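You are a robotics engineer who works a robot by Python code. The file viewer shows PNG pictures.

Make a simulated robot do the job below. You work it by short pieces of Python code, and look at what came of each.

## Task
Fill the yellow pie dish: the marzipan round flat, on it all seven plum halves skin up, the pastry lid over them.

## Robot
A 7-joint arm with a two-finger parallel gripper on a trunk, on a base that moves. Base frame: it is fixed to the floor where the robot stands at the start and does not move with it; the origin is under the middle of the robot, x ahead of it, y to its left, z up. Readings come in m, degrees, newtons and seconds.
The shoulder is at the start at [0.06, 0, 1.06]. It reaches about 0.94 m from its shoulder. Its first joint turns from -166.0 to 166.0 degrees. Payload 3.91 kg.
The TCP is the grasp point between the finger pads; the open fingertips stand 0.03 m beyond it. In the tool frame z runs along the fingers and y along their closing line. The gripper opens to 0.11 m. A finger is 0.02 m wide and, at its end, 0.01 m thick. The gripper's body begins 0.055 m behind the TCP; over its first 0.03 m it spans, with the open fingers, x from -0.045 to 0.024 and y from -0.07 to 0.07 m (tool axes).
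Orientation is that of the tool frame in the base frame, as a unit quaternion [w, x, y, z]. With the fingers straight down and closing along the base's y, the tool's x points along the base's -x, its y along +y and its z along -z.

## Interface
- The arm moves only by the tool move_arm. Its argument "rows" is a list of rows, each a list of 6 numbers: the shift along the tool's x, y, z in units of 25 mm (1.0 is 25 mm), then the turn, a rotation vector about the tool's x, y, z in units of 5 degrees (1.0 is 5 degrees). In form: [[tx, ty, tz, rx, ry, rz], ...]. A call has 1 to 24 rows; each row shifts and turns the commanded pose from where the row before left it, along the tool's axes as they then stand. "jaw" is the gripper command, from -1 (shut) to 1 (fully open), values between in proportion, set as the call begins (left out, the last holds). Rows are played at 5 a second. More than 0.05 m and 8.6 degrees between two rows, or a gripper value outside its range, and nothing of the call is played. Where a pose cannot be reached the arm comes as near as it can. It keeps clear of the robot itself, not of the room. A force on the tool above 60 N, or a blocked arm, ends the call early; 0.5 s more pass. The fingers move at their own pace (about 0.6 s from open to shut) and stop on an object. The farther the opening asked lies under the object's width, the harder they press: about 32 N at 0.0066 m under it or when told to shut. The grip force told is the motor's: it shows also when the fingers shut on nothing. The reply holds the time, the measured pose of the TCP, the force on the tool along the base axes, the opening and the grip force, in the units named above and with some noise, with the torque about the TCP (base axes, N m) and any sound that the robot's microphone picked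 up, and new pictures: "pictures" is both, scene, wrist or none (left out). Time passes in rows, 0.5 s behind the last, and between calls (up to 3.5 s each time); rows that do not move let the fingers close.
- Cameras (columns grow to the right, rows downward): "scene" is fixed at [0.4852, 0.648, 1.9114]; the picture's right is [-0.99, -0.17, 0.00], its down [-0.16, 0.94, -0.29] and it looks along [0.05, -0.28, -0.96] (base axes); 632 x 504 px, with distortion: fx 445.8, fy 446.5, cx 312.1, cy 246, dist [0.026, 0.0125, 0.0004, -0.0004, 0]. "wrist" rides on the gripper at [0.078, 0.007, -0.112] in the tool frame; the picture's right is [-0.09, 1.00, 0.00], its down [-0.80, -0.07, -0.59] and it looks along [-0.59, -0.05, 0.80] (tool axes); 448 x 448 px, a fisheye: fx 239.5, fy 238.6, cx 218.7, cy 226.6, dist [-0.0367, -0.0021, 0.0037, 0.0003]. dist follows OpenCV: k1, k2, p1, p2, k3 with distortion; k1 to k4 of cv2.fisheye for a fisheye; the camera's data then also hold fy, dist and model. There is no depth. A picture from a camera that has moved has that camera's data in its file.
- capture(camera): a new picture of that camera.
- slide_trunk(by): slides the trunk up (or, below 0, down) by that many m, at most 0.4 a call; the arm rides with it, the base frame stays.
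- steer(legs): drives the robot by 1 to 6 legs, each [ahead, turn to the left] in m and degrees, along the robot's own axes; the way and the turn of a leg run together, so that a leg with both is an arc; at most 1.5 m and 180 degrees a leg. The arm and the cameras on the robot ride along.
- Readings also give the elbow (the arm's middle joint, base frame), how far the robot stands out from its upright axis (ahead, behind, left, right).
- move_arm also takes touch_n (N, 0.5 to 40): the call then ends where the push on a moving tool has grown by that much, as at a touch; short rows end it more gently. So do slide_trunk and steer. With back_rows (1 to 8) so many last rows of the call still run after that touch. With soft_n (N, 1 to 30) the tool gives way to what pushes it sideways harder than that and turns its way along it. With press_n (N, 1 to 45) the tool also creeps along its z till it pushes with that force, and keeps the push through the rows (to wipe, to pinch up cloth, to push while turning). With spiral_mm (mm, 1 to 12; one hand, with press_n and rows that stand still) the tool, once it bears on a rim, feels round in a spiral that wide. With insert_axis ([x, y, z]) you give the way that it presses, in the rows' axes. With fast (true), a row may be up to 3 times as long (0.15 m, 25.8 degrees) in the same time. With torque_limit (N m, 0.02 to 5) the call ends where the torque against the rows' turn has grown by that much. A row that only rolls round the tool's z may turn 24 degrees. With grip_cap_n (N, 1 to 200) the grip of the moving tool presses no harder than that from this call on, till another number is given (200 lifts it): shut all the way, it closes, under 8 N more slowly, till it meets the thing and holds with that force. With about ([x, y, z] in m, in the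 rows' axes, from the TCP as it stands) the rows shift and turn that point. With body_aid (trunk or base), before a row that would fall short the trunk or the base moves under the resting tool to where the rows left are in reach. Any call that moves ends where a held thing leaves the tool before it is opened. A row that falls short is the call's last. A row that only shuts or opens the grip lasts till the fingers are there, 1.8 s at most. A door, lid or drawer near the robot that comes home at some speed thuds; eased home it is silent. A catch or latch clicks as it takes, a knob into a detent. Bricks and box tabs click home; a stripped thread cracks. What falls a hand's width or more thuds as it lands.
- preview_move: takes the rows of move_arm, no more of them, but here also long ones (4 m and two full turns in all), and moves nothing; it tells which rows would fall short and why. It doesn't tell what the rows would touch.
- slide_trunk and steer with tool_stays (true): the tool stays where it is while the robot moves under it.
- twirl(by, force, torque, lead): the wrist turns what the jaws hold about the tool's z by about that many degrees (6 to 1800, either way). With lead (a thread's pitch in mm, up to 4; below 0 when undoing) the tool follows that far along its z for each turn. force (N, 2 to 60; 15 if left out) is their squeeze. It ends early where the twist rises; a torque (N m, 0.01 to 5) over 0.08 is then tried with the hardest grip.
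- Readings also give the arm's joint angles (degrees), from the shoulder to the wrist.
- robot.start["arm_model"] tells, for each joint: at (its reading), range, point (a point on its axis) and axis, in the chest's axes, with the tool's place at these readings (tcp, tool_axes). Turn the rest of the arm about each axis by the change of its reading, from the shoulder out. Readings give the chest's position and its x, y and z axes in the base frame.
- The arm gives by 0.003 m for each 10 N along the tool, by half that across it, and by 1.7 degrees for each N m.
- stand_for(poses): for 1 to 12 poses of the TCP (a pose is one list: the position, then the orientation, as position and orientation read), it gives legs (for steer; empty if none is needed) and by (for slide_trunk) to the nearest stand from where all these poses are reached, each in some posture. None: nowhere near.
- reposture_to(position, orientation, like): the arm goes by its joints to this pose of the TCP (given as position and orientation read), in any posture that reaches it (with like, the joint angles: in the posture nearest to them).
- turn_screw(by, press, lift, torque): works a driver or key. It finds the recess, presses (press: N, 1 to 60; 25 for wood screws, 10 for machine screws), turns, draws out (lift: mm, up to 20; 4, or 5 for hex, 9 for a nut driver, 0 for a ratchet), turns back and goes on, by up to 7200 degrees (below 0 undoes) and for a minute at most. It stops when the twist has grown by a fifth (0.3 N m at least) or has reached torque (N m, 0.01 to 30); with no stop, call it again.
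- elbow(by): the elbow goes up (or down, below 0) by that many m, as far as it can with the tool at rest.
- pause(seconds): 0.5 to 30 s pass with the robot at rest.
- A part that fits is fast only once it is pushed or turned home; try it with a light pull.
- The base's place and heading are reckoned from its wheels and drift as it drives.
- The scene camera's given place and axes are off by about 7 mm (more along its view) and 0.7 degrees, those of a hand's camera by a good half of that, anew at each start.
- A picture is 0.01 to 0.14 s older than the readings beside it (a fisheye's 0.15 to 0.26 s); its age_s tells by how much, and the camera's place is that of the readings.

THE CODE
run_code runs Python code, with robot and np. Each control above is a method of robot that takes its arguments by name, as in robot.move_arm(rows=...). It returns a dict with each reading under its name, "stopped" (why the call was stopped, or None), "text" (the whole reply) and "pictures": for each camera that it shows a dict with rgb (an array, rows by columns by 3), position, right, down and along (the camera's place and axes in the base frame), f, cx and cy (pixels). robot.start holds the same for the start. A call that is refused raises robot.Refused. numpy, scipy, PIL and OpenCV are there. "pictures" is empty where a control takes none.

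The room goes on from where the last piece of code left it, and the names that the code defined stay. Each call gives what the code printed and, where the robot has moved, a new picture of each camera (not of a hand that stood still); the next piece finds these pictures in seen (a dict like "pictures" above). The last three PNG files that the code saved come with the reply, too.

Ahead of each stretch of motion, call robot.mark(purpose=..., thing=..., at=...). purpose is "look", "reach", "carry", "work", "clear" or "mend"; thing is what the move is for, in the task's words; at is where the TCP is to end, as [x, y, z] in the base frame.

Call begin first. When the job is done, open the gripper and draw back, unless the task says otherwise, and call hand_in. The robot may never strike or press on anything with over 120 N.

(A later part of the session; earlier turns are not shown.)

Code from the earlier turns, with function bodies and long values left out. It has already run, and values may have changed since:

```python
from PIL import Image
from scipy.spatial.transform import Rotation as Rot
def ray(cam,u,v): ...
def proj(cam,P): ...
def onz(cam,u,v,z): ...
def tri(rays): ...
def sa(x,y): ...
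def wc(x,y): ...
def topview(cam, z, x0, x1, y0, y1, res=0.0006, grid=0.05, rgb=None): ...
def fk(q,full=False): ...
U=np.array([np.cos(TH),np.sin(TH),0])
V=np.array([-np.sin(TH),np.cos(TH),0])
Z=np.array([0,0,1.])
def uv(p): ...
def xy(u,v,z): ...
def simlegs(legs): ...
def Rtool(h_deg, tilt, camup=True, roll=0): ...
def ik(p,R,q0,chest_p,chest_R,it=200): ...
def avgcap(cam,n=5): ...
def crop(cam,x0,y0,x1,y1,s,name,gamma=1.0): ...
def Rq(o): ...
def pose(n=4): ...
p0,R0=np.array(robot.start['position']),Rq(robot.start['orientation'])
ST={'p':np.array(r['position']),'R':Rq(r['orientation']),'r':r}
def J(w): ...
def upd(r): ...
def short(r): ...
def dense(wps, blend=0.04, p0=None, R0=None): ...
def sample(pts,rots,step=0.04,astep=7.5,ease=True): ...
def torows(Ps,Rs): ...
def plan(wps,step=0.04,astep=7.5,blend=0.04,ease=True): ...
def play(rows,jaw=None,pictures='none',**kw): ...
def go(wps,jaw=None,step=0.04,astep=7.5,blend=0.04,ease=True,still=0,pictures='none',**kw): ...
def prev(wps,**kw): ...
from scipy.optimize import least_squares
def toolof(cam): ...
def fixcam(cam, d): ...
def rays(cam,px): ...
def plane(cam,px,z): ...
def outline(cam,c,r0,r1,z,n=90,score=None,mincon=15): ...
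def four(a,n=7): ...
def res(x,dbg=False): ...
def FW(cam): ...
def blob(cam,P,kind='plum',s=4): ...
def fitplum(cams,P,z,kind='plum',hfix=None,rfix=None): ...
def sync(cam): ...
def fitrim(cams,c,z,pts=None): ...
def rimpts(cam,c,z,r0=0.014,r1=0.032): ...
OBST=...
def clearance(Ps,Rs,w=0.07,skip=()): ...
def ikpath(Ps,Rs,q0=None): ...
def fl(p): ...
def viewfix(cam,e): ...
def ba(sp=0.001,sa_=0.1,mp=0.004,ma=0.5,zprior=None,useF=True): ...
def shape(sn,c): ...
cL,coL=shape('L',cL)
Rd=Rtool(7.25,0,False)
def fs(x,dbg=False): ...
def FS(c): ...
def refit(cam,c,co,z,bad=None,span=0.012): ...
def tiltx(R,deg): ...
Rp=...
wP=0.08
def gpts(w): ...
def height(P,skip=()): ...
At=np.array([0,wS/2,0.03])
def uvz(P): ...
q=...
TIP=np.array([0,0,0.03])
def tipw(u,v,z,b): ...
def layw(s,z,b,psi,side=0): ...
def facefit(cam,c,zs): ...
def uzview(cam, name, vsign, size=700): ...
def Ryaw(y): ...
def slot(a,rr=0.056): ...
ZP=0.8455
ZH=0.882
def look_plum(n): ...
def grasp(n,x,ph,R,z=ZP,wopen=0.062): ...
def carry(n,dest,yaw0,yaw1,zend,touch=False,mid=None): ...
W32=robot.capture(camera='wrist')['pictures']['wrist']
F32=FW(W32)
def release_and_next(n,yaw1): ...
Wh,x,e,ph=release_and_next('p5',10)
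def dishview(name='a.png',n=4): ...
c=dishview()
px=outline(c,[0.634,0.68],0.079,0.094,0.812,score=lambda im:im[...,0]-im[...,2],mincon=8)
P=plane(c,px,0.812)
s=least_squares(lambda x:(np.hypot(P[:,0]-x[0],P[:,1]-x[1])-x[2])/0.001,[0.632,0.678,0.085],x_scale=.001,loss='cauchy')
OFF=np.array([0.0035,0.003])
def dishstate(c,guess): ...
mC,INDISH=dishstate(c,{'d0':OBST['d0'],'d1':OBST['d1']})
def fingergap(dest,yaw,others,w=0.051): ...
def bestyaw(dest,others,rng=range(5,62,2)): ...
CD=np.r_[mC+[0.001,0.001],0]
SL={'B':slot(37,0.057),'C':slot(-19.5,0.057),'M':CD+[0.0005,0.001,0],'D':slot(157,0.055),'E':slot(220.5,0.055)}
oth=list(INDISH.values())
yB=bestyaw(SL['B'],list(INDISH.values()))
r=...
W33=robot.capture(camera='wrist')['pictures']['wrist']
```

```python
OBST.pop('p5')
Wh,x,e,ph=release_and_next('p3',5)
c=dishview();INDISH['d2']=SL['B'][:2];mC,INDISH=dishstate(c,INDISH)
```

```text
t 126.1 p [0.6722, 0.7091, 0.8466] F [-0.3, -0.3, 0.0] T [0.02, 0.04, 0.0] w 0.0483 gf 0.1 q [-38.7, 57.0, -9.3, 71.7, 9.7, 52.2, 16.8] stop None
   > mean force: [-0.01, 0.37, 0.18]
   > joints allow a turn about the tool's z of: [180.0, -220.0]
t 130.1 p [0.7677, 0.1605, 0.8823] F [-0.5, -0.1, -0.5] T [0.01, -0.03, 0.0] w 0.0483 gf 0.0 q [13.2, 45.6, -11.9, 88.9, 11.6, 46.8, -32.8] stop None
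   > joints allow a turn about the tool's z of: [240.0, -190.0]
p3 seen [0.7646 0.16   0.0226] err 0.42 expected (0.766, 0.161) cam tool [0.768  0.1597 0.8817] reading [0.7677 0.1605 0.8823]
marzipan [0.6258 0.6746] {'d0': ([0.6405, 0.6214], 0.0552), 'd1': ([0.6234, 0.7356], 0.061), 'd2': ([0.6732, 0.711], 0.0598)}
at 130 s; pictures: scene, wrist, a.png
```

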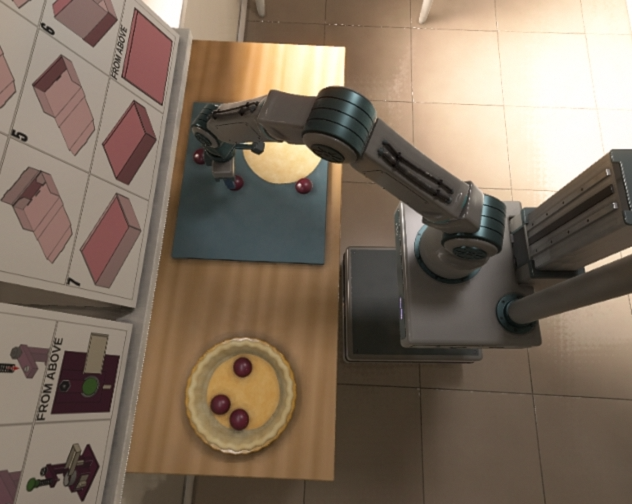

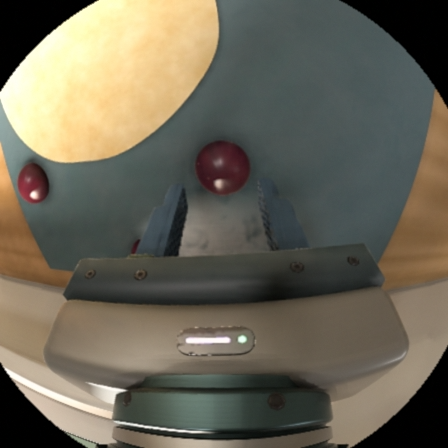

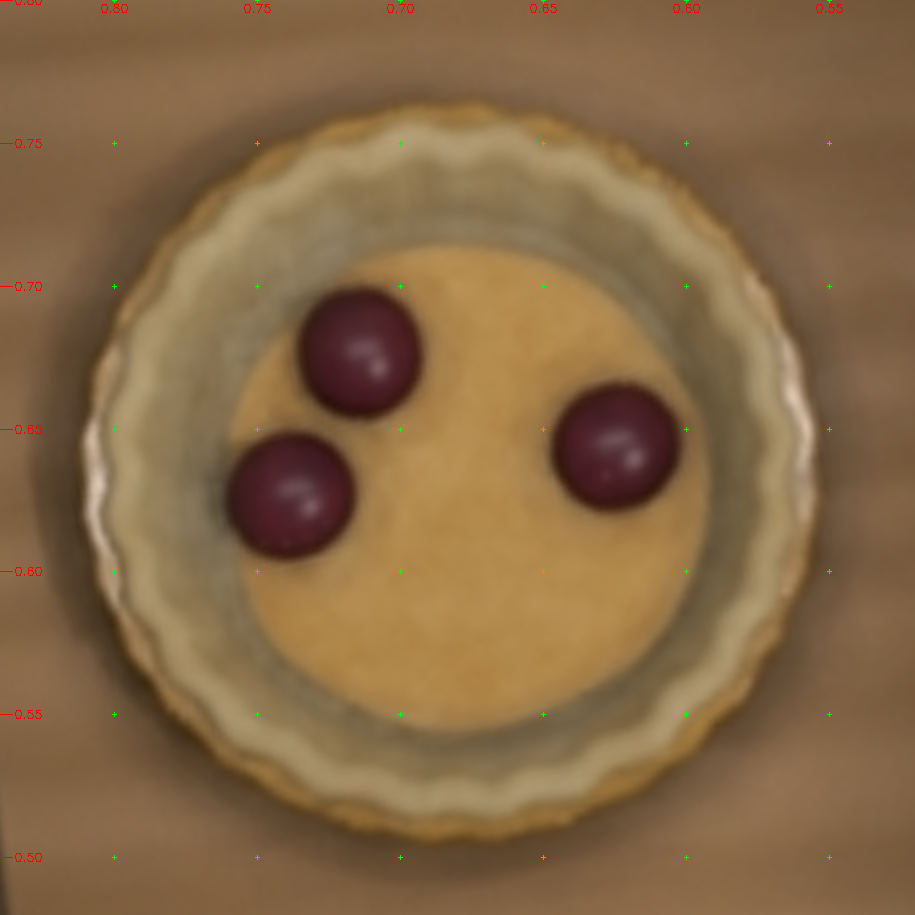

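```python
def cycle(n,yaw0,dest,key,nxt,yawn,z=ZP):
    global Wh,x,e,ph
    assert e<1.2 and np.linalg.norm(x[:2]-OBST[n])<0.007
    y=bestyaw(dest,list(INDISH.values()))
    r=grasp(n,x,ph,Ryaw(yaw0),z)
    assert 0.039<r['grip_width']<0.05
    r=carry(n,dest,yaw0,y,z+0.0002)
    assert not r['stopped'] and np.linalg.norm(r['contact_force'])<4
    W=robot.capture(camera='wrist')['pictures']['wrist'];crop(W,50,0,400,280,3,'b.png',0.8)
    OBST.pop(n);INDISH[key]=dest[:2]
    if nxt: Wh,x,e,ph=release_and_next(nxt,yawn)
SL['C']=np.array([0.680,0.657,0])
cycle('p3',5,SL['C'],'d3','p2',-5)
c=dishview();mC,INDISH=dishstate(c,INDISH)
```

```text
yaw 43 [0.0051 0.0025]
t 131.2 p [0.7664, 0.161, 0.8436] F [0.3, 0.3, 0.8] T [0.0, 0.02, 0.02] w 0.0623 gf 0.1 q [13.7, 49.1, -11.1, 89.5, 12.3, 42.8, -32.9] stop None
   > joints allow a turn about the tool's z of: [240.0, -190.0]
t 133.2 p [0.7649, 0.16, 0.8452] F [-0.4, 0.5, -0.2] T [-0.02, -0.02, 0.04] w 0.0427 gf 5.9 q [13.7, 49.0, -11.1, 89.5, 12.3, 42.8, -32.8] stop None
   > mean force: [-0.2, -0.01, -0.11]
   > joints allow a turn about the tool's z of: [240.0, -190.0]
t 137.4 p [0.6799, 0.6582, 0.8434] F [0.6, 0.2, -0.4] T [0.03, -0.01, 0.0] w 0.0427 gf 5.6 q [-31.5, 52.9, -3.2, 80.3, 3.1, 46.4, -13.2] stop None
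   > joints allow a turn about the tool's z of: [220.0, -190.0]
t 138.0 p [0.6814, 0.6572, 0.8436] F [1.0, -0.7, -0.3] T [0.03, -0.01, 0.02] w 0.0487 gf 0.1 q [-31.2, 53.1, -3.0, 79.9, 3.3, 47.1, -13.5] stop None
   > mean force: [0.0, -0.04, 0.11]
   > joints allow a turn about the tool's z of: [220.0, -190.0]
t 142.0 p [0.8728, 0.1015, 0.8839] F [0.0, 0.1, 0.3] T [-0.01, 0.0, 0.0] w 0.0487 gf 0.0 q [18.6, 63.3, -13.3, 52.1, 12.8, 65.8, -23.1] stop None
   > joints allow a turn about the tool's z of: [210.0, -170.0]
p2 seen [0.8732 0.0999 0.0231] err 0.42 expected (0.872, 0.1004) cam tool [0.8735 0.1009 0.8834] reading [0.8728 0.1015 0.8839]
marzipan [0.6263 0.6745] {'d0': ([0.6405, 0.6215], 0.0549), 'd1': ([0.6234, 0.7355], 0.0611), 'd2': ([0.6732, 0.7107], 0.0593), 'd3': ([0.6792, 0.6572], 0.0557)}
at 142 s; pictures: scene, wrist, b.png, a.png
```

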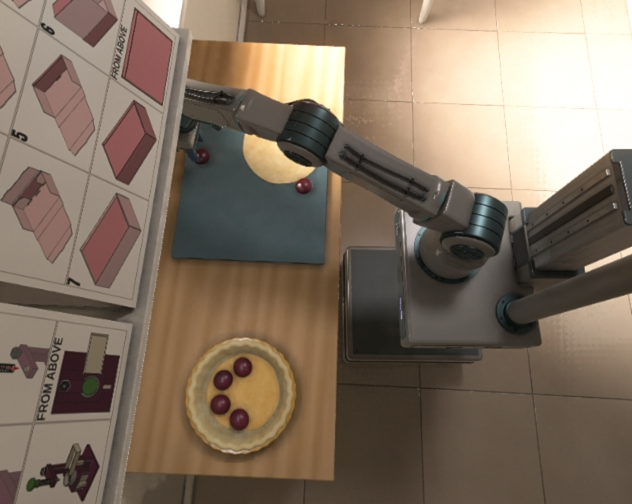

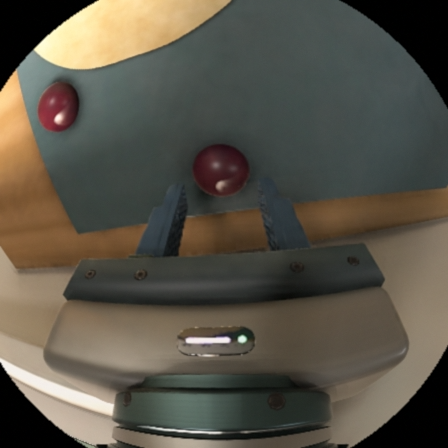

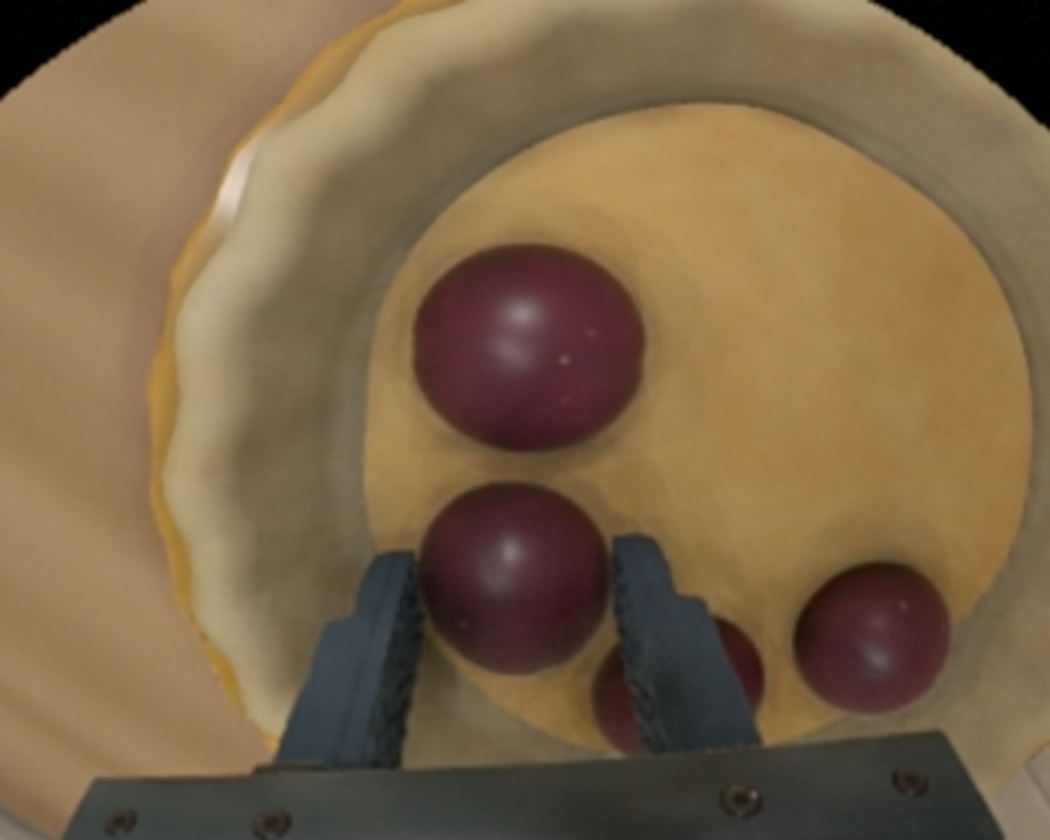

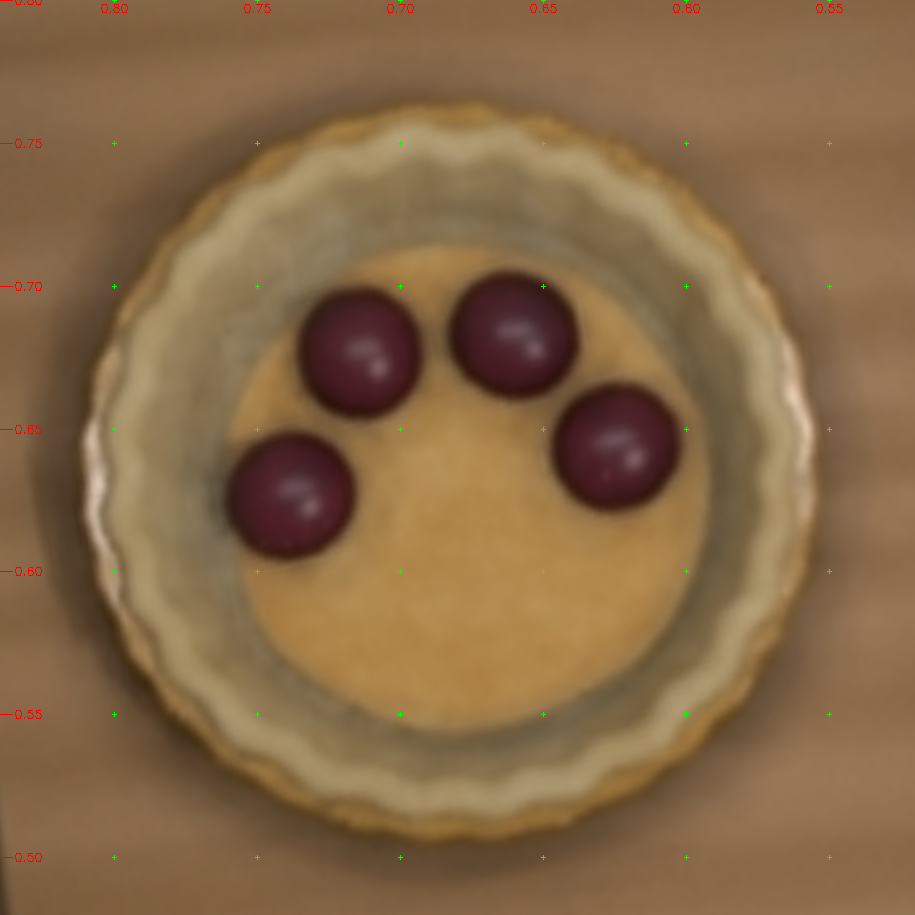

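```python
best=[]
for dx in np.arange(-0.004,0.0021,0.001):
    for dy in np.arange(-0.001,0.0061,0.001):
        d=np.r_[mC+[dx,dy],0]
        for y in range(-40,62,2):
            g=fingergap(d,y,list(INDISH.values()),0.052)[0];best.append((min(g,0.003)-0.15*np.hypot(dx,dy)-1e-5*abs(y-20),g,y,dx,dy))
print(sorted(best)[-3:])
_,g,y,dx,dy=max(b for b in best if b[2]>=5);print(g,y,dx,dy)
SL['M']=np.r_[mC+[dx,dy],0]
cycle('p2',-5,SL['M'],'d4','p1',-10)
c=dishview();mC,INDISH=dishstate(c,INDISH)
```

```text
[(np.float64(0.0021645898033750316), np.float64(0.0033007778701917984), -30, np.float64(-0.002), np.float64(-0.001)), (np.float64(0.0022154315299256736), np.float64(0.0028854315299256736), -32, np.float64(-0.001), np.float64(0.0)), (np.float64(0.002267867965644036), np.float64(0.0032255339365940584), -32, np.float64(-0.001), np.float64(-0.001))]
0.003327857222542318 34 -0.004 0.006
yaw 35 [0.0039 0.0505]
t 143.2 p [0.872, 0.1001, 0.846] F [-0.7, 0.2, -1.0] T [0.03, -0.01, 0.02] w 0.0618 gf 0.0 q [18.8, 66.4, -12.9, 52.1, 13.1, 62.7, -22.8] stop None
   > joints allow a turn about the tool's z of: [210.0, -170.0]
t 144.9 p [0.8723, 0.1001, 0.8462] F [0.4, 0.7, 0.4] T [0.0, 0.01, 0.01] w 0.0454 gf 6.1 q [18.8, 66.5, -13.0, 51.9, 13.1, 62.8, -22.3] stop None
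   > mean force: [0.11, -0.08, 0.15]
   > joints allow a turn about the tool's z of: [210.0, -170.0]
t 149.7 p [0.6215, 0.6799, 0.847] F [0.2, -0.3, -0.5] T [0.0, 0.02, 0.0] w 0.0454 gf 6.4 q [-37.5, 49.0, -4.4, 87.8, 5.3, 43.0, -2.1] stop None
   > joints allow a turn about the tool's z of: [210.0, -210.0]
t 150.3 p [0.6214, 0.6804, 0.8468] F [-0.4, 0.6, -0.3] T [0.01, -0.05, 0.0] w 0.0509 gf 0.1 q [-37.9, 49.2, -4.7, 87.5, 5.0, 43.4, -1.7] stop None
   > mean force: [-0.08, 0.04, 0.07]
   > joints allow a turn about the tool's z of: [210.0, -210.0]
t 154.9 p [0.7942, -0.037, 0.8772] F [-0.3, 0.4, -0.2] T [-0.02, 0.0, 0.02] w 0.0509 gf 0.1 q [30.0, 59.7, -15.6, 61.0, 15.5, 61.4, -33.4] stop None
   > joints allow a turn about the tool's z of: [220.0, -160.0]
p1 seen [ 0.7941 -0.0448  0.0223] err 0.61 expected (0.794, -0.0365) cam tool [ 0.7952 -0.0369  0.8785] reading [ 0.7942 -0.037   0.8772]
marzipan [0.6262 0.6745] {'d0': ([0.6405, 0.6215], 0.0549), 'd1': ([0.6234, 0.7355], 0.0611), 'd2': ([0.6732, 0.7108], 0.0594), 'd3': ([0.6793, 0.6571], 0.0559), 'd4': ([0.6208, 0.6798], 0.0075)}
at 155 s; pictures: scene, wrist, b.png, a.png
```

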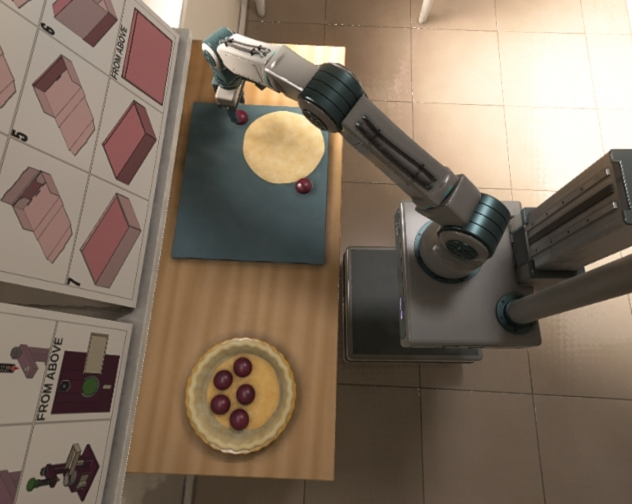

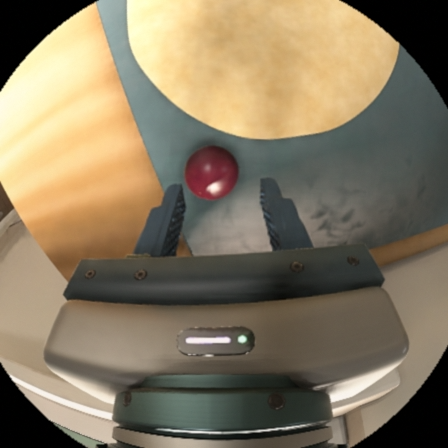

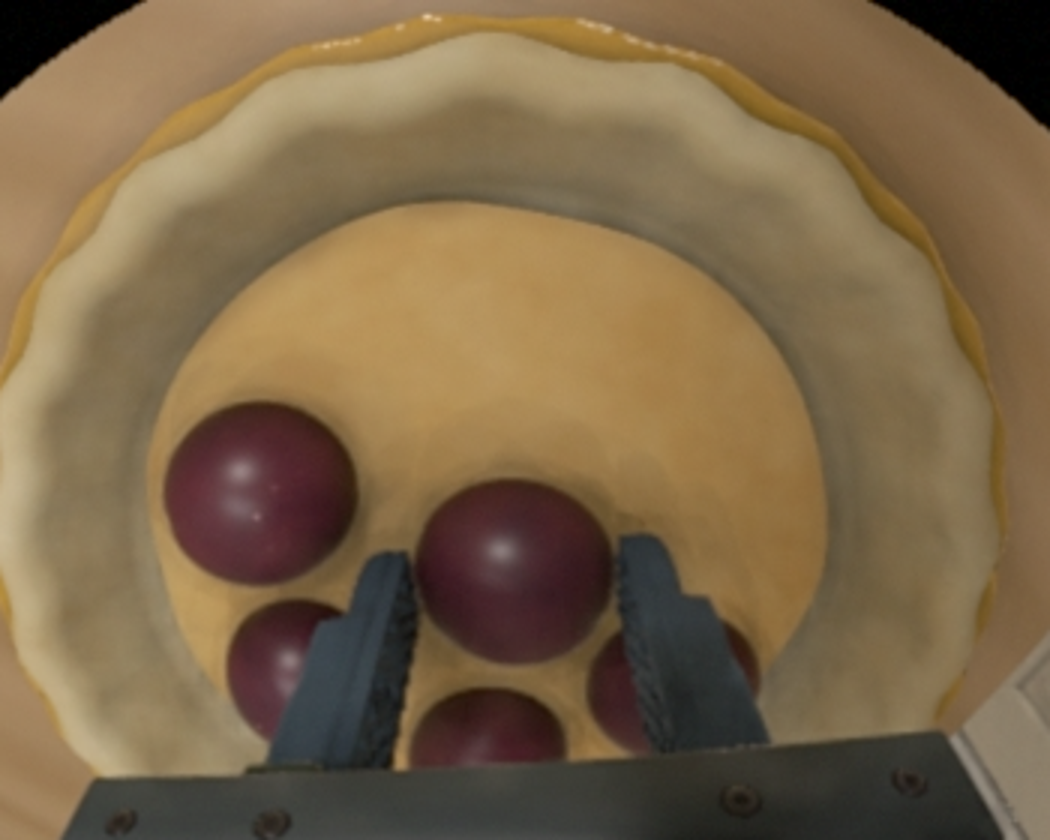

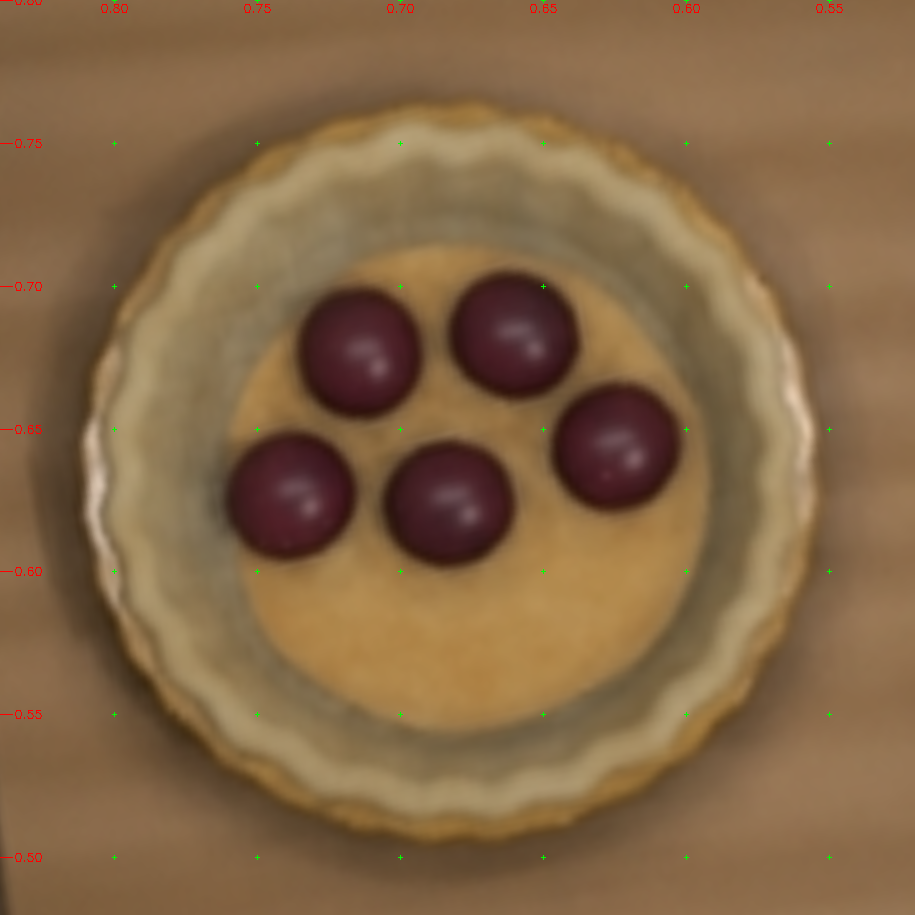

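```python
print('scene',fitplum([c],np.array(OBST['p1']),0.812,hfix=0.021))
r=robot.pause(seconds=0.5);upd(r);short(r);Wh,x,e,ph=look_plum('p1')
```

```text
scene (array([ 0.7912, -0.0374,  0.0195,  0.022 ]), 0.8157054600000959)
t 155.4 p [0.7947, -0.0364, 0.8782] F [-0.4, 0.3, 0.0] T [-0.02, -0.03, 0.04] w 0.0509 gf 0.1 q [29.9, 59.6, -15.6, 61.1, 15.5, 61.2, -33.4] stop None
   > mean force: [-0.15, -0.64, 0.36]
p1 seen [ 0.7967 -0.0382  0.0228] err 0.65 expected (0.794, -0.0365) cam tool [ 0.7964 -0.0361  0.878 ] reading [ 0.7947 -0.0364  0.8782]
at 155 s; pictures: scene, wrist
```

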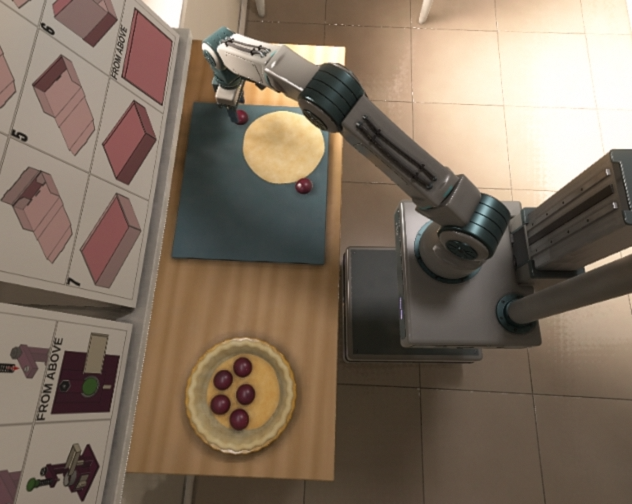

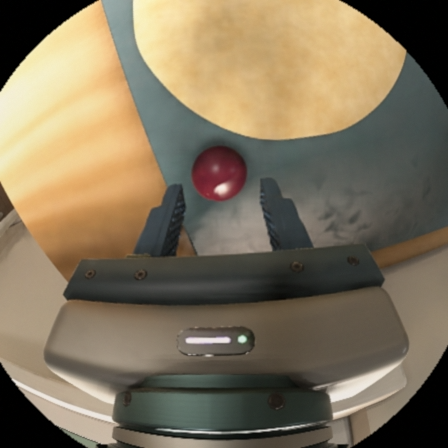

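```python
def mslot(a,rr): return np.r_[mC+rr*np.array([np.cos(np.radians(a)),np.sin(np.radians(a))]),0]
SL['D']=mslot(160,0.058);SL['E']=mslot(222,0.056)
o=list(INDISH.values());bestyaw(SL['D'],o);bestyaw(SL['E'],o+[SL['D'][:2]])
def release_and_next(n,yaw1,z=ZP):
    robot.mark(purpose='clear',thing='plum half in the dish',at=fl(ST['p']+0.05*Z))
    r=play([[0]*6],jaw=J(ST['r']['grip_width']+0.0055))
    a=ST['p'].copy();tg=np.r_[OBST[n],ZH]
    robot.mark(purpose='reach',thing='plum half',at=fl(np.r_[OBST[n],z]))
    w=[(np.r_[a[:2],0.897],ST['R']),(np.r_[tg[:2],0.897]+0.02*V,Ryaw(yaw1)),(tg,Ryaw(yaw1))]
    r=go(w,step=0.038,blend=0.025,still=2)
    return look_plum(n)
cycle('p1',-10,SL['D'],'d5','p4',-10)
c=dishview();mC,INDISH=dishstate(c,INDISH)
```

```text
yaw 11 [0.0096 0.0034]
yaw 35 [0.0024 0.0151]
yaw 11 [0.0096 0.0034]
t 156.3 p [0.7972, -0.0394, 0.8467] F [0.6, 1.1, 0.3] T [0.01, 0.03, -0.01] w 0.062 gf 0.2 q [30.4, 62.8, -15.0, 60.2, 15.7, 59.0, -33.5] stop None
   > joints allow a turn about the tool's z of: [220.0, -170.0]
t 158.2 p [0.7967, -0.0398, 0.8467] F [0.2, 0.8, 0.5] T [0.02, -0.01, -0.01] w 0.043 gf 5.0 q [30.5, 62.7, -15.0, 60.3, 15.7, 59.0, -33.6] stop None
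   > mean force: [-0.19, -0.01, 0.01]
   > joints allow a turn about the tool's z of: [220.0, -170.0]
t 164.2 p [0.5711, 0.6955, 0.8466] F [0.5, -0.3, -0.9] T [-0.07, -0.01, 0.02] w 0.043 gf 6.1 q [-46.0, 47.0, -9.2, 93.3, 10.4, 40.6, 23.1] stop None
   > joints allow a turn about the tool's z of: [180.0, -240.0]
t 164.8 p [0.5712, 0.6954, 0.8463] F [0.1, -0.3, -0.8] T [0.0, -0.01, -0.04] w 0.0481 gf 0.0 q [-46.0, 47.0, -9.2, 93.3, 10.4, 40.5, 23.1] stop None
   > mean force: [0.15, -0.01, -0.3]
   > joints allow a turn about the tool's z of: [180.0, -240.0]
t 168.7 p [0.5832, 0.1368, 0.8802] F [-0.6, -0.1, -0.5] T [0.0, 0.0, 0.04] w 0.0481 gf 0.1 q [15.6, 28.3, -16.7, 125.7, 17.5, 27.8, -33.8] stop None
   > mean force: [0.01, 0.11, -0.39]
   > joints allow a turn about the tool's z of: [250.0, -210.0]
p4 seen [0.5849 0.1357 0.0228] err 0.6 expected (0.5826, 0.138) cam tool [0.5844 0.1374 0.8807] reading [0.5832 0.1368 0.8802]
marzipan [0.6264 0.6744] {'d0': ([0.6407, 0.6216], 0.0547), 'd1': ([0.6234, 0.7355], 0.0612), 'd2': ([0.6733, 0.7108], 0.0594), 'd3': ([0.6793, 0.6572], 0.0556), 'd4': ([0.6208, 0.6799], 0.0079), 'd5': ([0.5669, 0.6966], 0.0635)}
at 169 s; pictures: scene, wrist, b.png, a.png
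```

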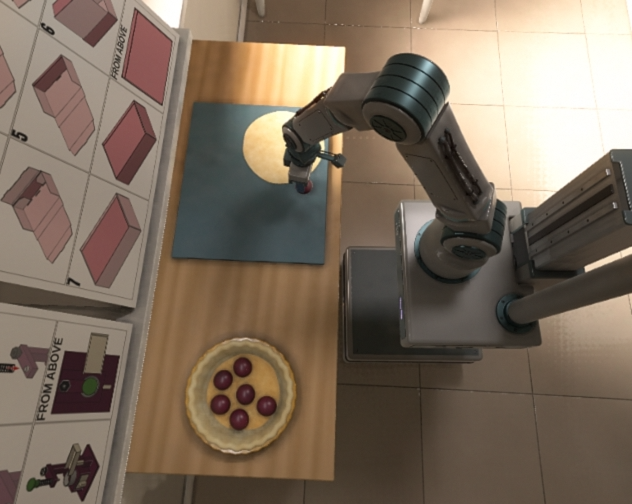

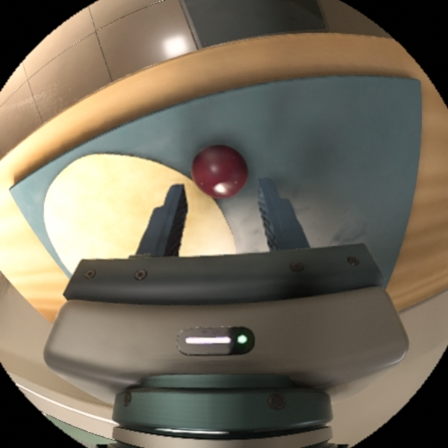

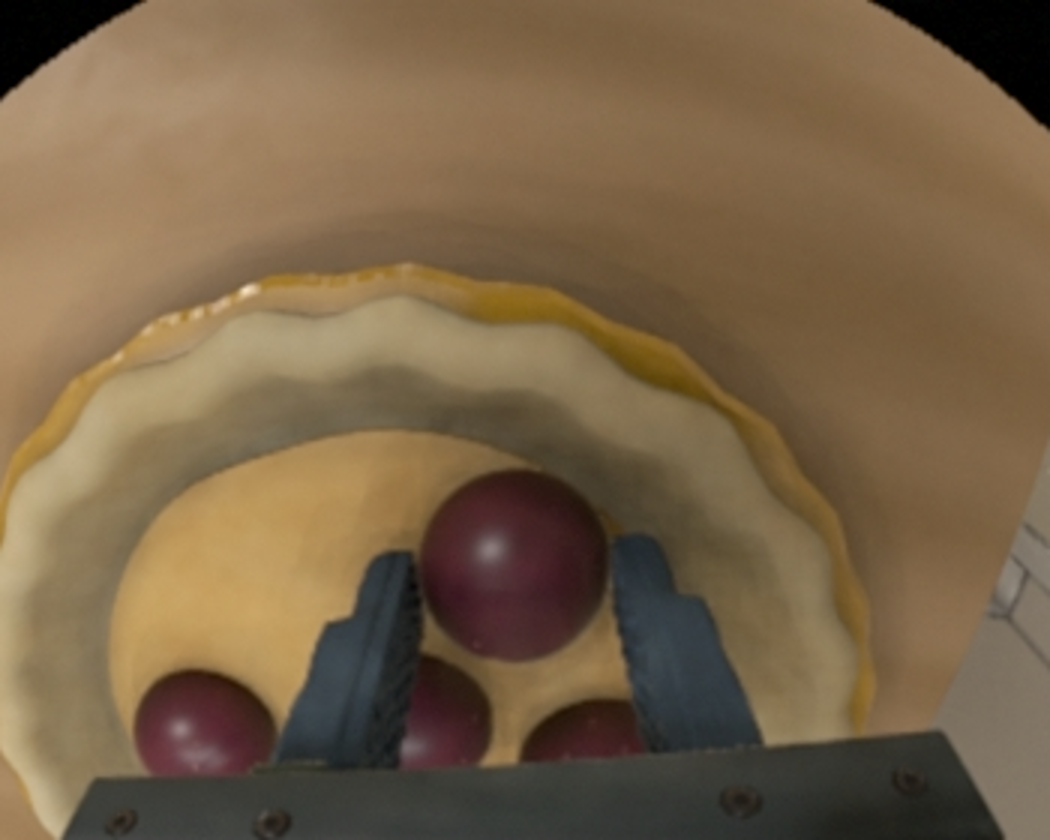

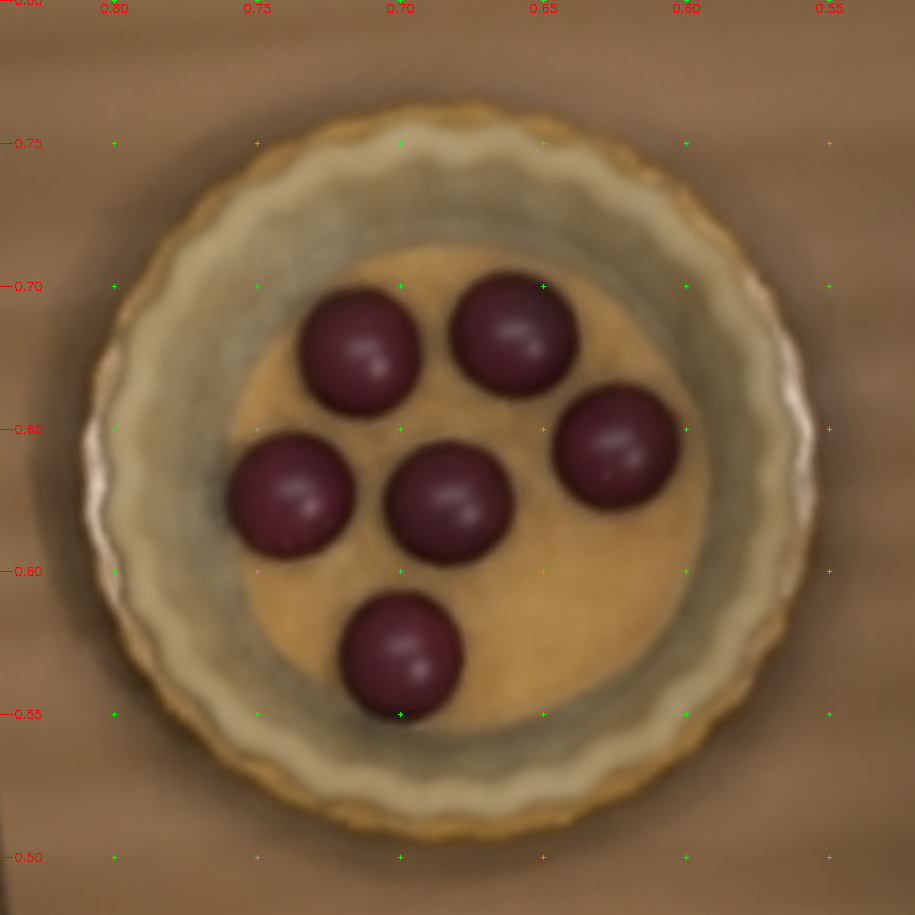

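```python
SL['E']=mslot(223,0.055)
cycle('p4',-10,SL['E'],'d6',None,0,z=0.848)
Rl=Ryaw(90)   # camera to the right, tool y toward the robot
Rp2=tiltx(Rl,-5);print(Rp2[:,1])
uL,vL=uv(cL)
pushA=xy(uL+0.111+0.008,vL,0.8155)-Rp2@np.array([0,-0.04,0.03])
Rs2=tiltx(Rl,58);print(Rs2[:,2],Rs2[:,1])
sc0=xy(0.497,vL,0.812)-Rs2@At;sc1=xy(0.530,vL,0.811)-Rs2@At
def lidw(s,z,b,psi,side=0):
    Ry=Rot.from_euler('z',90+psi,degrees=True).as_matrix();R=Ry@tiltx(Rd,b)
    return (np.r_[0.629,0.678,0]+s*(Ry@V)+side*(Ry@U)+z*Z-R@TIP,R)
def tipl(u,v,z,b,psi=0):
    R=Rot.from_euler('z',90+psi,degrees=True).as_matrix()@tiltx(Rd,b);return (xy(u,v,z)-R@TIP,R)
q=np.array(ST['r']['joint angles']);p0,R0=ST['p'],ST['R']
for nm,w in[('to push',[(p0+0.05*Z,R0),(pushA+0.05*Z,Rp2),(pushA,Rp2)]),('push',[(pushA-0.044*U,Rp2)]),('to scoop',[(pushA-0.044*U+0.04*Z,Rp2),(sc0+0.04*Z,Rs2),(sc0,Rs2),(sc1,Rs2)]),
            ('lift',[tipl(0.56,vL,0.93,48),tipl(0.62,vL+0.03,1.05,42),tipl(0.70,0.35,1.06,42,15),lidw(-0.1,1.05,42,25)]),('lay',[lidw(0,0.95,48,25),lidw(0.085,0.86,50,25)])]:
    Ps,Rs=sample(*dense(w,p0=p0,R0=R0));print(nm,end=' ');q=ikpath(Ps,Rs,q);p0,R0=w[-1]
```

```text
yaw 15 [0.0051 0.0075]
t 169.5 p [0.5829, 0.136, 0.8504] F [-0.3, -0.1, -1.2] T [0.0, -0.02, -0.01] w 0.0619 gf 0.0 q [17.6, 32.8, -14.4, 125.5, 19.2, 23.9, -35.3] stop None
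   > joints allow a turn about the tool's z of: [250.0, -210.0]
t 171.5 p [0.5829, 0.1364, 0.8505] F [0.0, 0.6, -0.7] T [0.01, -0.01, 0.03] w 0.0424 gf 6.6 q [17.6, 32.8, -14.4, 125.5, 19.2, 23.8, -35.3] stop None
   > mean force: [0.0, -0.07, 0.11]
   > joints allow a turn about the tool's z of: [250.0, -210.0]
t 175.7 p [0.5894, 0.6376, 0.8465] F [-0.4, 1.0, 4.9] T [-0.04, 0.03, -0.04] w 0.0424 gf 6.5 q [-40.7, 43.7, -9.3, 100.1, 10.6, 37.1, 12.8] stop None
   > joints allow a turn about the tool's z of: [200.0, -240.0]
Traceback (most recent call last):
  File "code64", line 3, in <module>
    cycle('p4',-10,SL['E'],'d6',None,0,z=0.848)
    ~~~~~^^^^^^^^^^^^^^^^^^^^^^^^^^^^^^^^^^^^^^
  File "code60", line 9, in cycle
    assert not r['stopped'] and np.linalg.norm(r['contact_force'])<4
           ^^^^^^^^^^^^^^^^^^^^^^^^^^^^^^^^^^^^^^^^^^^^^^^^^^^^^^^^^
AssertionError
at 176 s; pictures: scene, wrist
```

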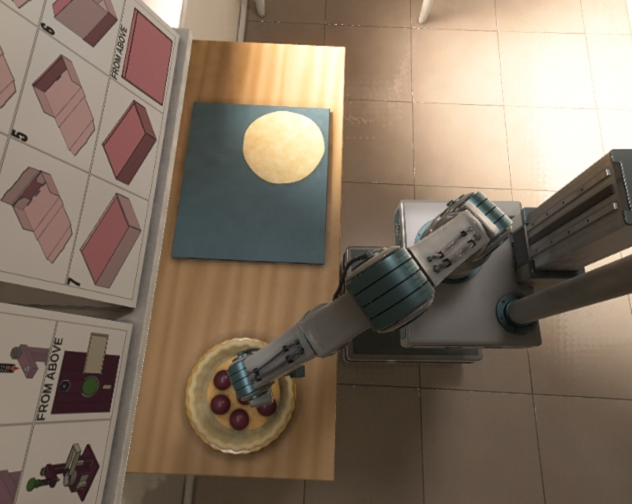

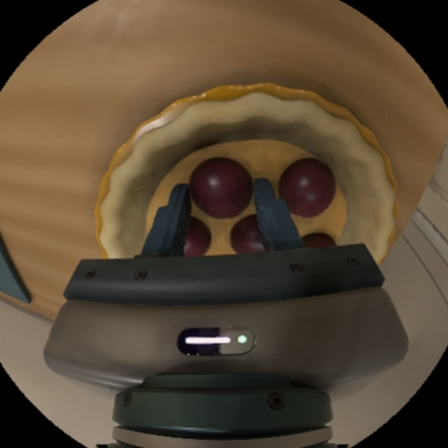

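```python
robot.mark(purpose='clear',thing='plum half in the dish',at=fl(ST['p']+0.05*Z))
r=play([[0]*6],jaw=J(0.048))
OBST.pop('p4');INDISH['d6']=SL['E'][:2]
Rl=Ryaw(90)   # camera to the right, tool y toward the robot
Rp2=tiltx(Rl,-5);print(Rp2[:,1])
uL,vL=uv(cL)
pushA=xy(uL+0.111+0.008,vL,0.8165)-Rp2@np.array([0,-0.04,0.03])
Rs2=tiltx(Rl,58);print(Rs2[:,2],Rs2[:,1])
sc0=xy(0.497,vL,0.812)-Rs2@At;sc1=xy(0.530,vL,0.811)-Rs2@At
def lidw(s,z,b,psi,side=0):
    Ry=Rot.from_euler('z',90+psi,degrees=True).as_matrix();R=Ry@tiltx(Rd,b)
    return (np.r_[0.629,0.678,0]+s*(Ry@V)+side*(Ry@U)+z*Z-R@TIP,R)
def tipl(u,v,z,b,psi=0):
    R=Rot.from_euler('z',90+psi,degrees=True).as_matrix()@tiltx(Rd,b);return (xy(u,v,z)-R@TIP,R)
q=np.array(ST['r']['joint angles']);p0,R0=ST['p'],ST['R']
for nm,w in[('to push',[(p0+0.05*Z,R0),(pushA+0.05*Z,Rp2),(pushA,Rp2)]),('push',[(pushA-0.044*U,Rp2)]),('to scoop',[(pushA-0.044*U+0.04*Z,Rp2),(sc0+0.04*Z,Rs2),(sc0,Rs2),(sc1,Rs2)]),
            ('lift',[tipl(0.56,vL,0.93,48),tipl(0.62,vL+0.03,1.05,42),tipl(0.70,0.35,1.06,42,15),lidw(-0.1,1.05,42,25)]),('lay',[lidw(0,0.95,48,25),lidw(0.085,0.86,50,25)])]:
    Ps,Rs=sample(*dense(w,p0=p0,R0=R0));print(nm,end=' ');q=ikpath(Ps,Rs,q);p0,R0=w[-1]
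print(robot.preview_move(rows=plan([(ST['p']+0.05*Z,ST['R']),(pushA,Rp2),(sc0+0.04*Z,Rs2),(sc0,Rs2),(sc1,Rs2)],step=0.09,astep=15))['text'])
```

```text
t 176.7 p [0.5893, 0.6378, 0.8464] F [0.3, 0.5, -0.1] T [-0.01, -0.01, 0.01] w 0.0478 gf 0.1 q [-40.8, 43.7, -9.4, 100.0, 10.6, 37.2, 12.9] stop None
   > mean force: [0.02, 0.05, 0.19]
   > joints allow a turn about the tool's z of: [200.0, -240.0]
[-0.9882 -0.1257  0.0872]
[ 0.8413  0.107  -0.5299] [-0.5257 -0.0669 -0.848 ]
to push ik err 0.0 min [ -41.   32.  -10.   83.   -8.   37. -115.] max [ 36.  51.   5. 112.  11.  54.  13.] end [  36.   51.    5.   83.   -8.   51. -115.]
push ik err 0.0 min [  36.   47.    5.   83.   -9.   46. -116.] max [  38.   51.    5.   92.   -8.   51. -115.] end [  38.   47.    5.   92.   -9.   46. -116.]
to scoop ik err 0.0 min [  38.   33.    5.   92.  -16.   -9. -172.] max [ 135.   74.   63.  141.    8.   48. -116.] end [ 128.   74.   59.  138.  -15.   -9. -171.]
lift ik err 0.0 min [ 121.  -31.   59.   94.  -15.   -9. -171.] max [136.  74. 147. 139.  25.  18. -97.] end [121. -31. 147.  94.  25.  18. -97.]
lay ik err 0.0597 min [ 107.  -40.  145.   94.   -3.  -38. -115.] max [121. -27. 147. 138.  42.  18. -64.] end [107. -40. 147. 138.   6. -38. -64.]
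every row is in reach
at 177 s; pictures: scene, wrist
```

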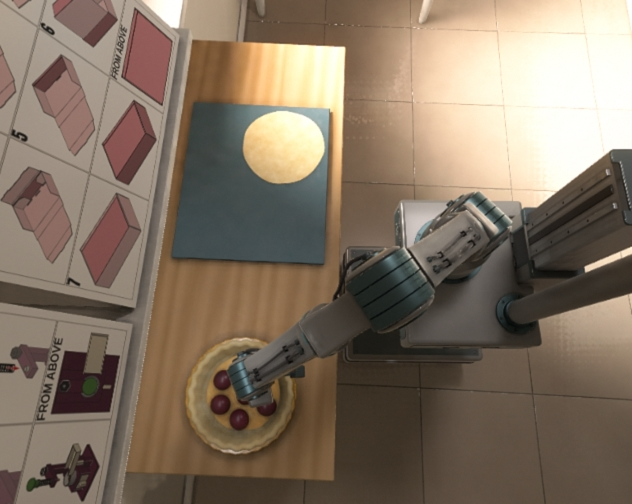

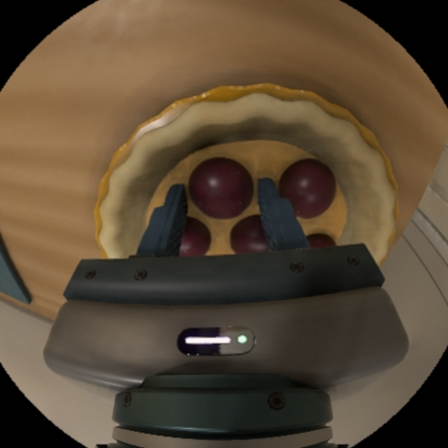

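```python
rLr=(four(np.radians([277.25]))@coL)[0];rLl=(four(np.radians([97.25]))@coL)[0];print(rLr,rLl,uL,vL)
edge=xy(uL,vL-rLr-0.008,0.8175)
pP=edge-Rp@np.array([0,-wP/2,0.03])
a=ST['p'].copy()
w=[(np.r_[a[:2],0.897],ST['R']),(np.r_[pP[:2],0.892],Rp),(pP+0.012*Z,Rp)]
Ps,Rs=sample(*dense(w,0.03),0.04);ikpath(Ps,Rs);rows=torows(Ps,Rs);print(len(rows))
robot.mark(purpose='reach',thing='pastry lid, finger behind its edge',at=fl(pP))
r=play(rows[:6])
r=play(rows[6:]+[[0]*6]*2,jaw=J(wP))
W40=avgcap('wrist',2);w40=crop(W40,100,0,448,280,4,'b.png',0.9);F40=FW(W40)
x,n,e=refit(F40,cL,coL,0.8145,bad=lambda p:(p[:,1]>240)|((p[:,0]<180)&(p[:,1]>175)));print('lid',uv(x),x[2],n,e)
p,R=toolof(W40);print('pad',uvz(p+R@np.array([0,-wP/2,0.03])),uvz(ST['p']+ST['R']@np.array([0,-wP/2,0.03])))
c=dishview();mC,INDISH=dishstate(c,INDISH)
```

```text
0.11176729763736569 0.11289333623594486 0.6566180702059847 -0.05384506351459113
ik err 0.0 min [-41.  28. -13.  88.  10.  32. -56.] max [ 38.  48.  -9. 121.  17.  52.  13.] end [ 38.  48. -12.  88.  17.  50. -56.]
20
t 178.4 p [0.6084, 0.4602, 0.8963] F [-0.1, 0.7, 0.3] T [-0.02, 0.01, 0.0] w 0.0478 gf 0.2 q [-22.5, 29.5, -9.6, 117.9, 10.9, 32.8, -3.9] stop None
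   > joints allow a turn about the tool's z of: [220.0, -230.0]
t 182.0 p [0.6657, -0.0528, 0.8621] F [0.2, 0.5, 0.7] T [-0.01, 0.03, -0.01] w 0.0797 gf 0.0 q [39.2, 47.9, -11.0, 88.4, 16.4, 48.7, -55.7] stop None
   > mean force: [0.12, -0.24, -0.2]
   > joints allow a turn about the tool's z of: [260.0, -170.0]
lid [ 0.658  -0.0551] -0.00934314748468061 58 0.651404903640157
pad [ 0.6554 -0.1739  0.8273] [ 0.6538 -0.1735  0.8286]
marzipan [0.6262 0.6743] {'d0': ([0.6405, 0.6215], 0.0547), 'd1': ([0.6233, 0.7355], 0.0613), 'd2': ([0.6732, 0.7108], 0.0595), 'd3': ([0.6791, 0.6572], 0.0556), 'd4': ([0.6206, 0.6798], 0.0078), 'd5': ([0.567, 0.6966], 0.0633), 'd6': ([0.5868, 0.6378], 0.0537)}
at 182 s; pictures: scene, wrist, b.png, a.png
```

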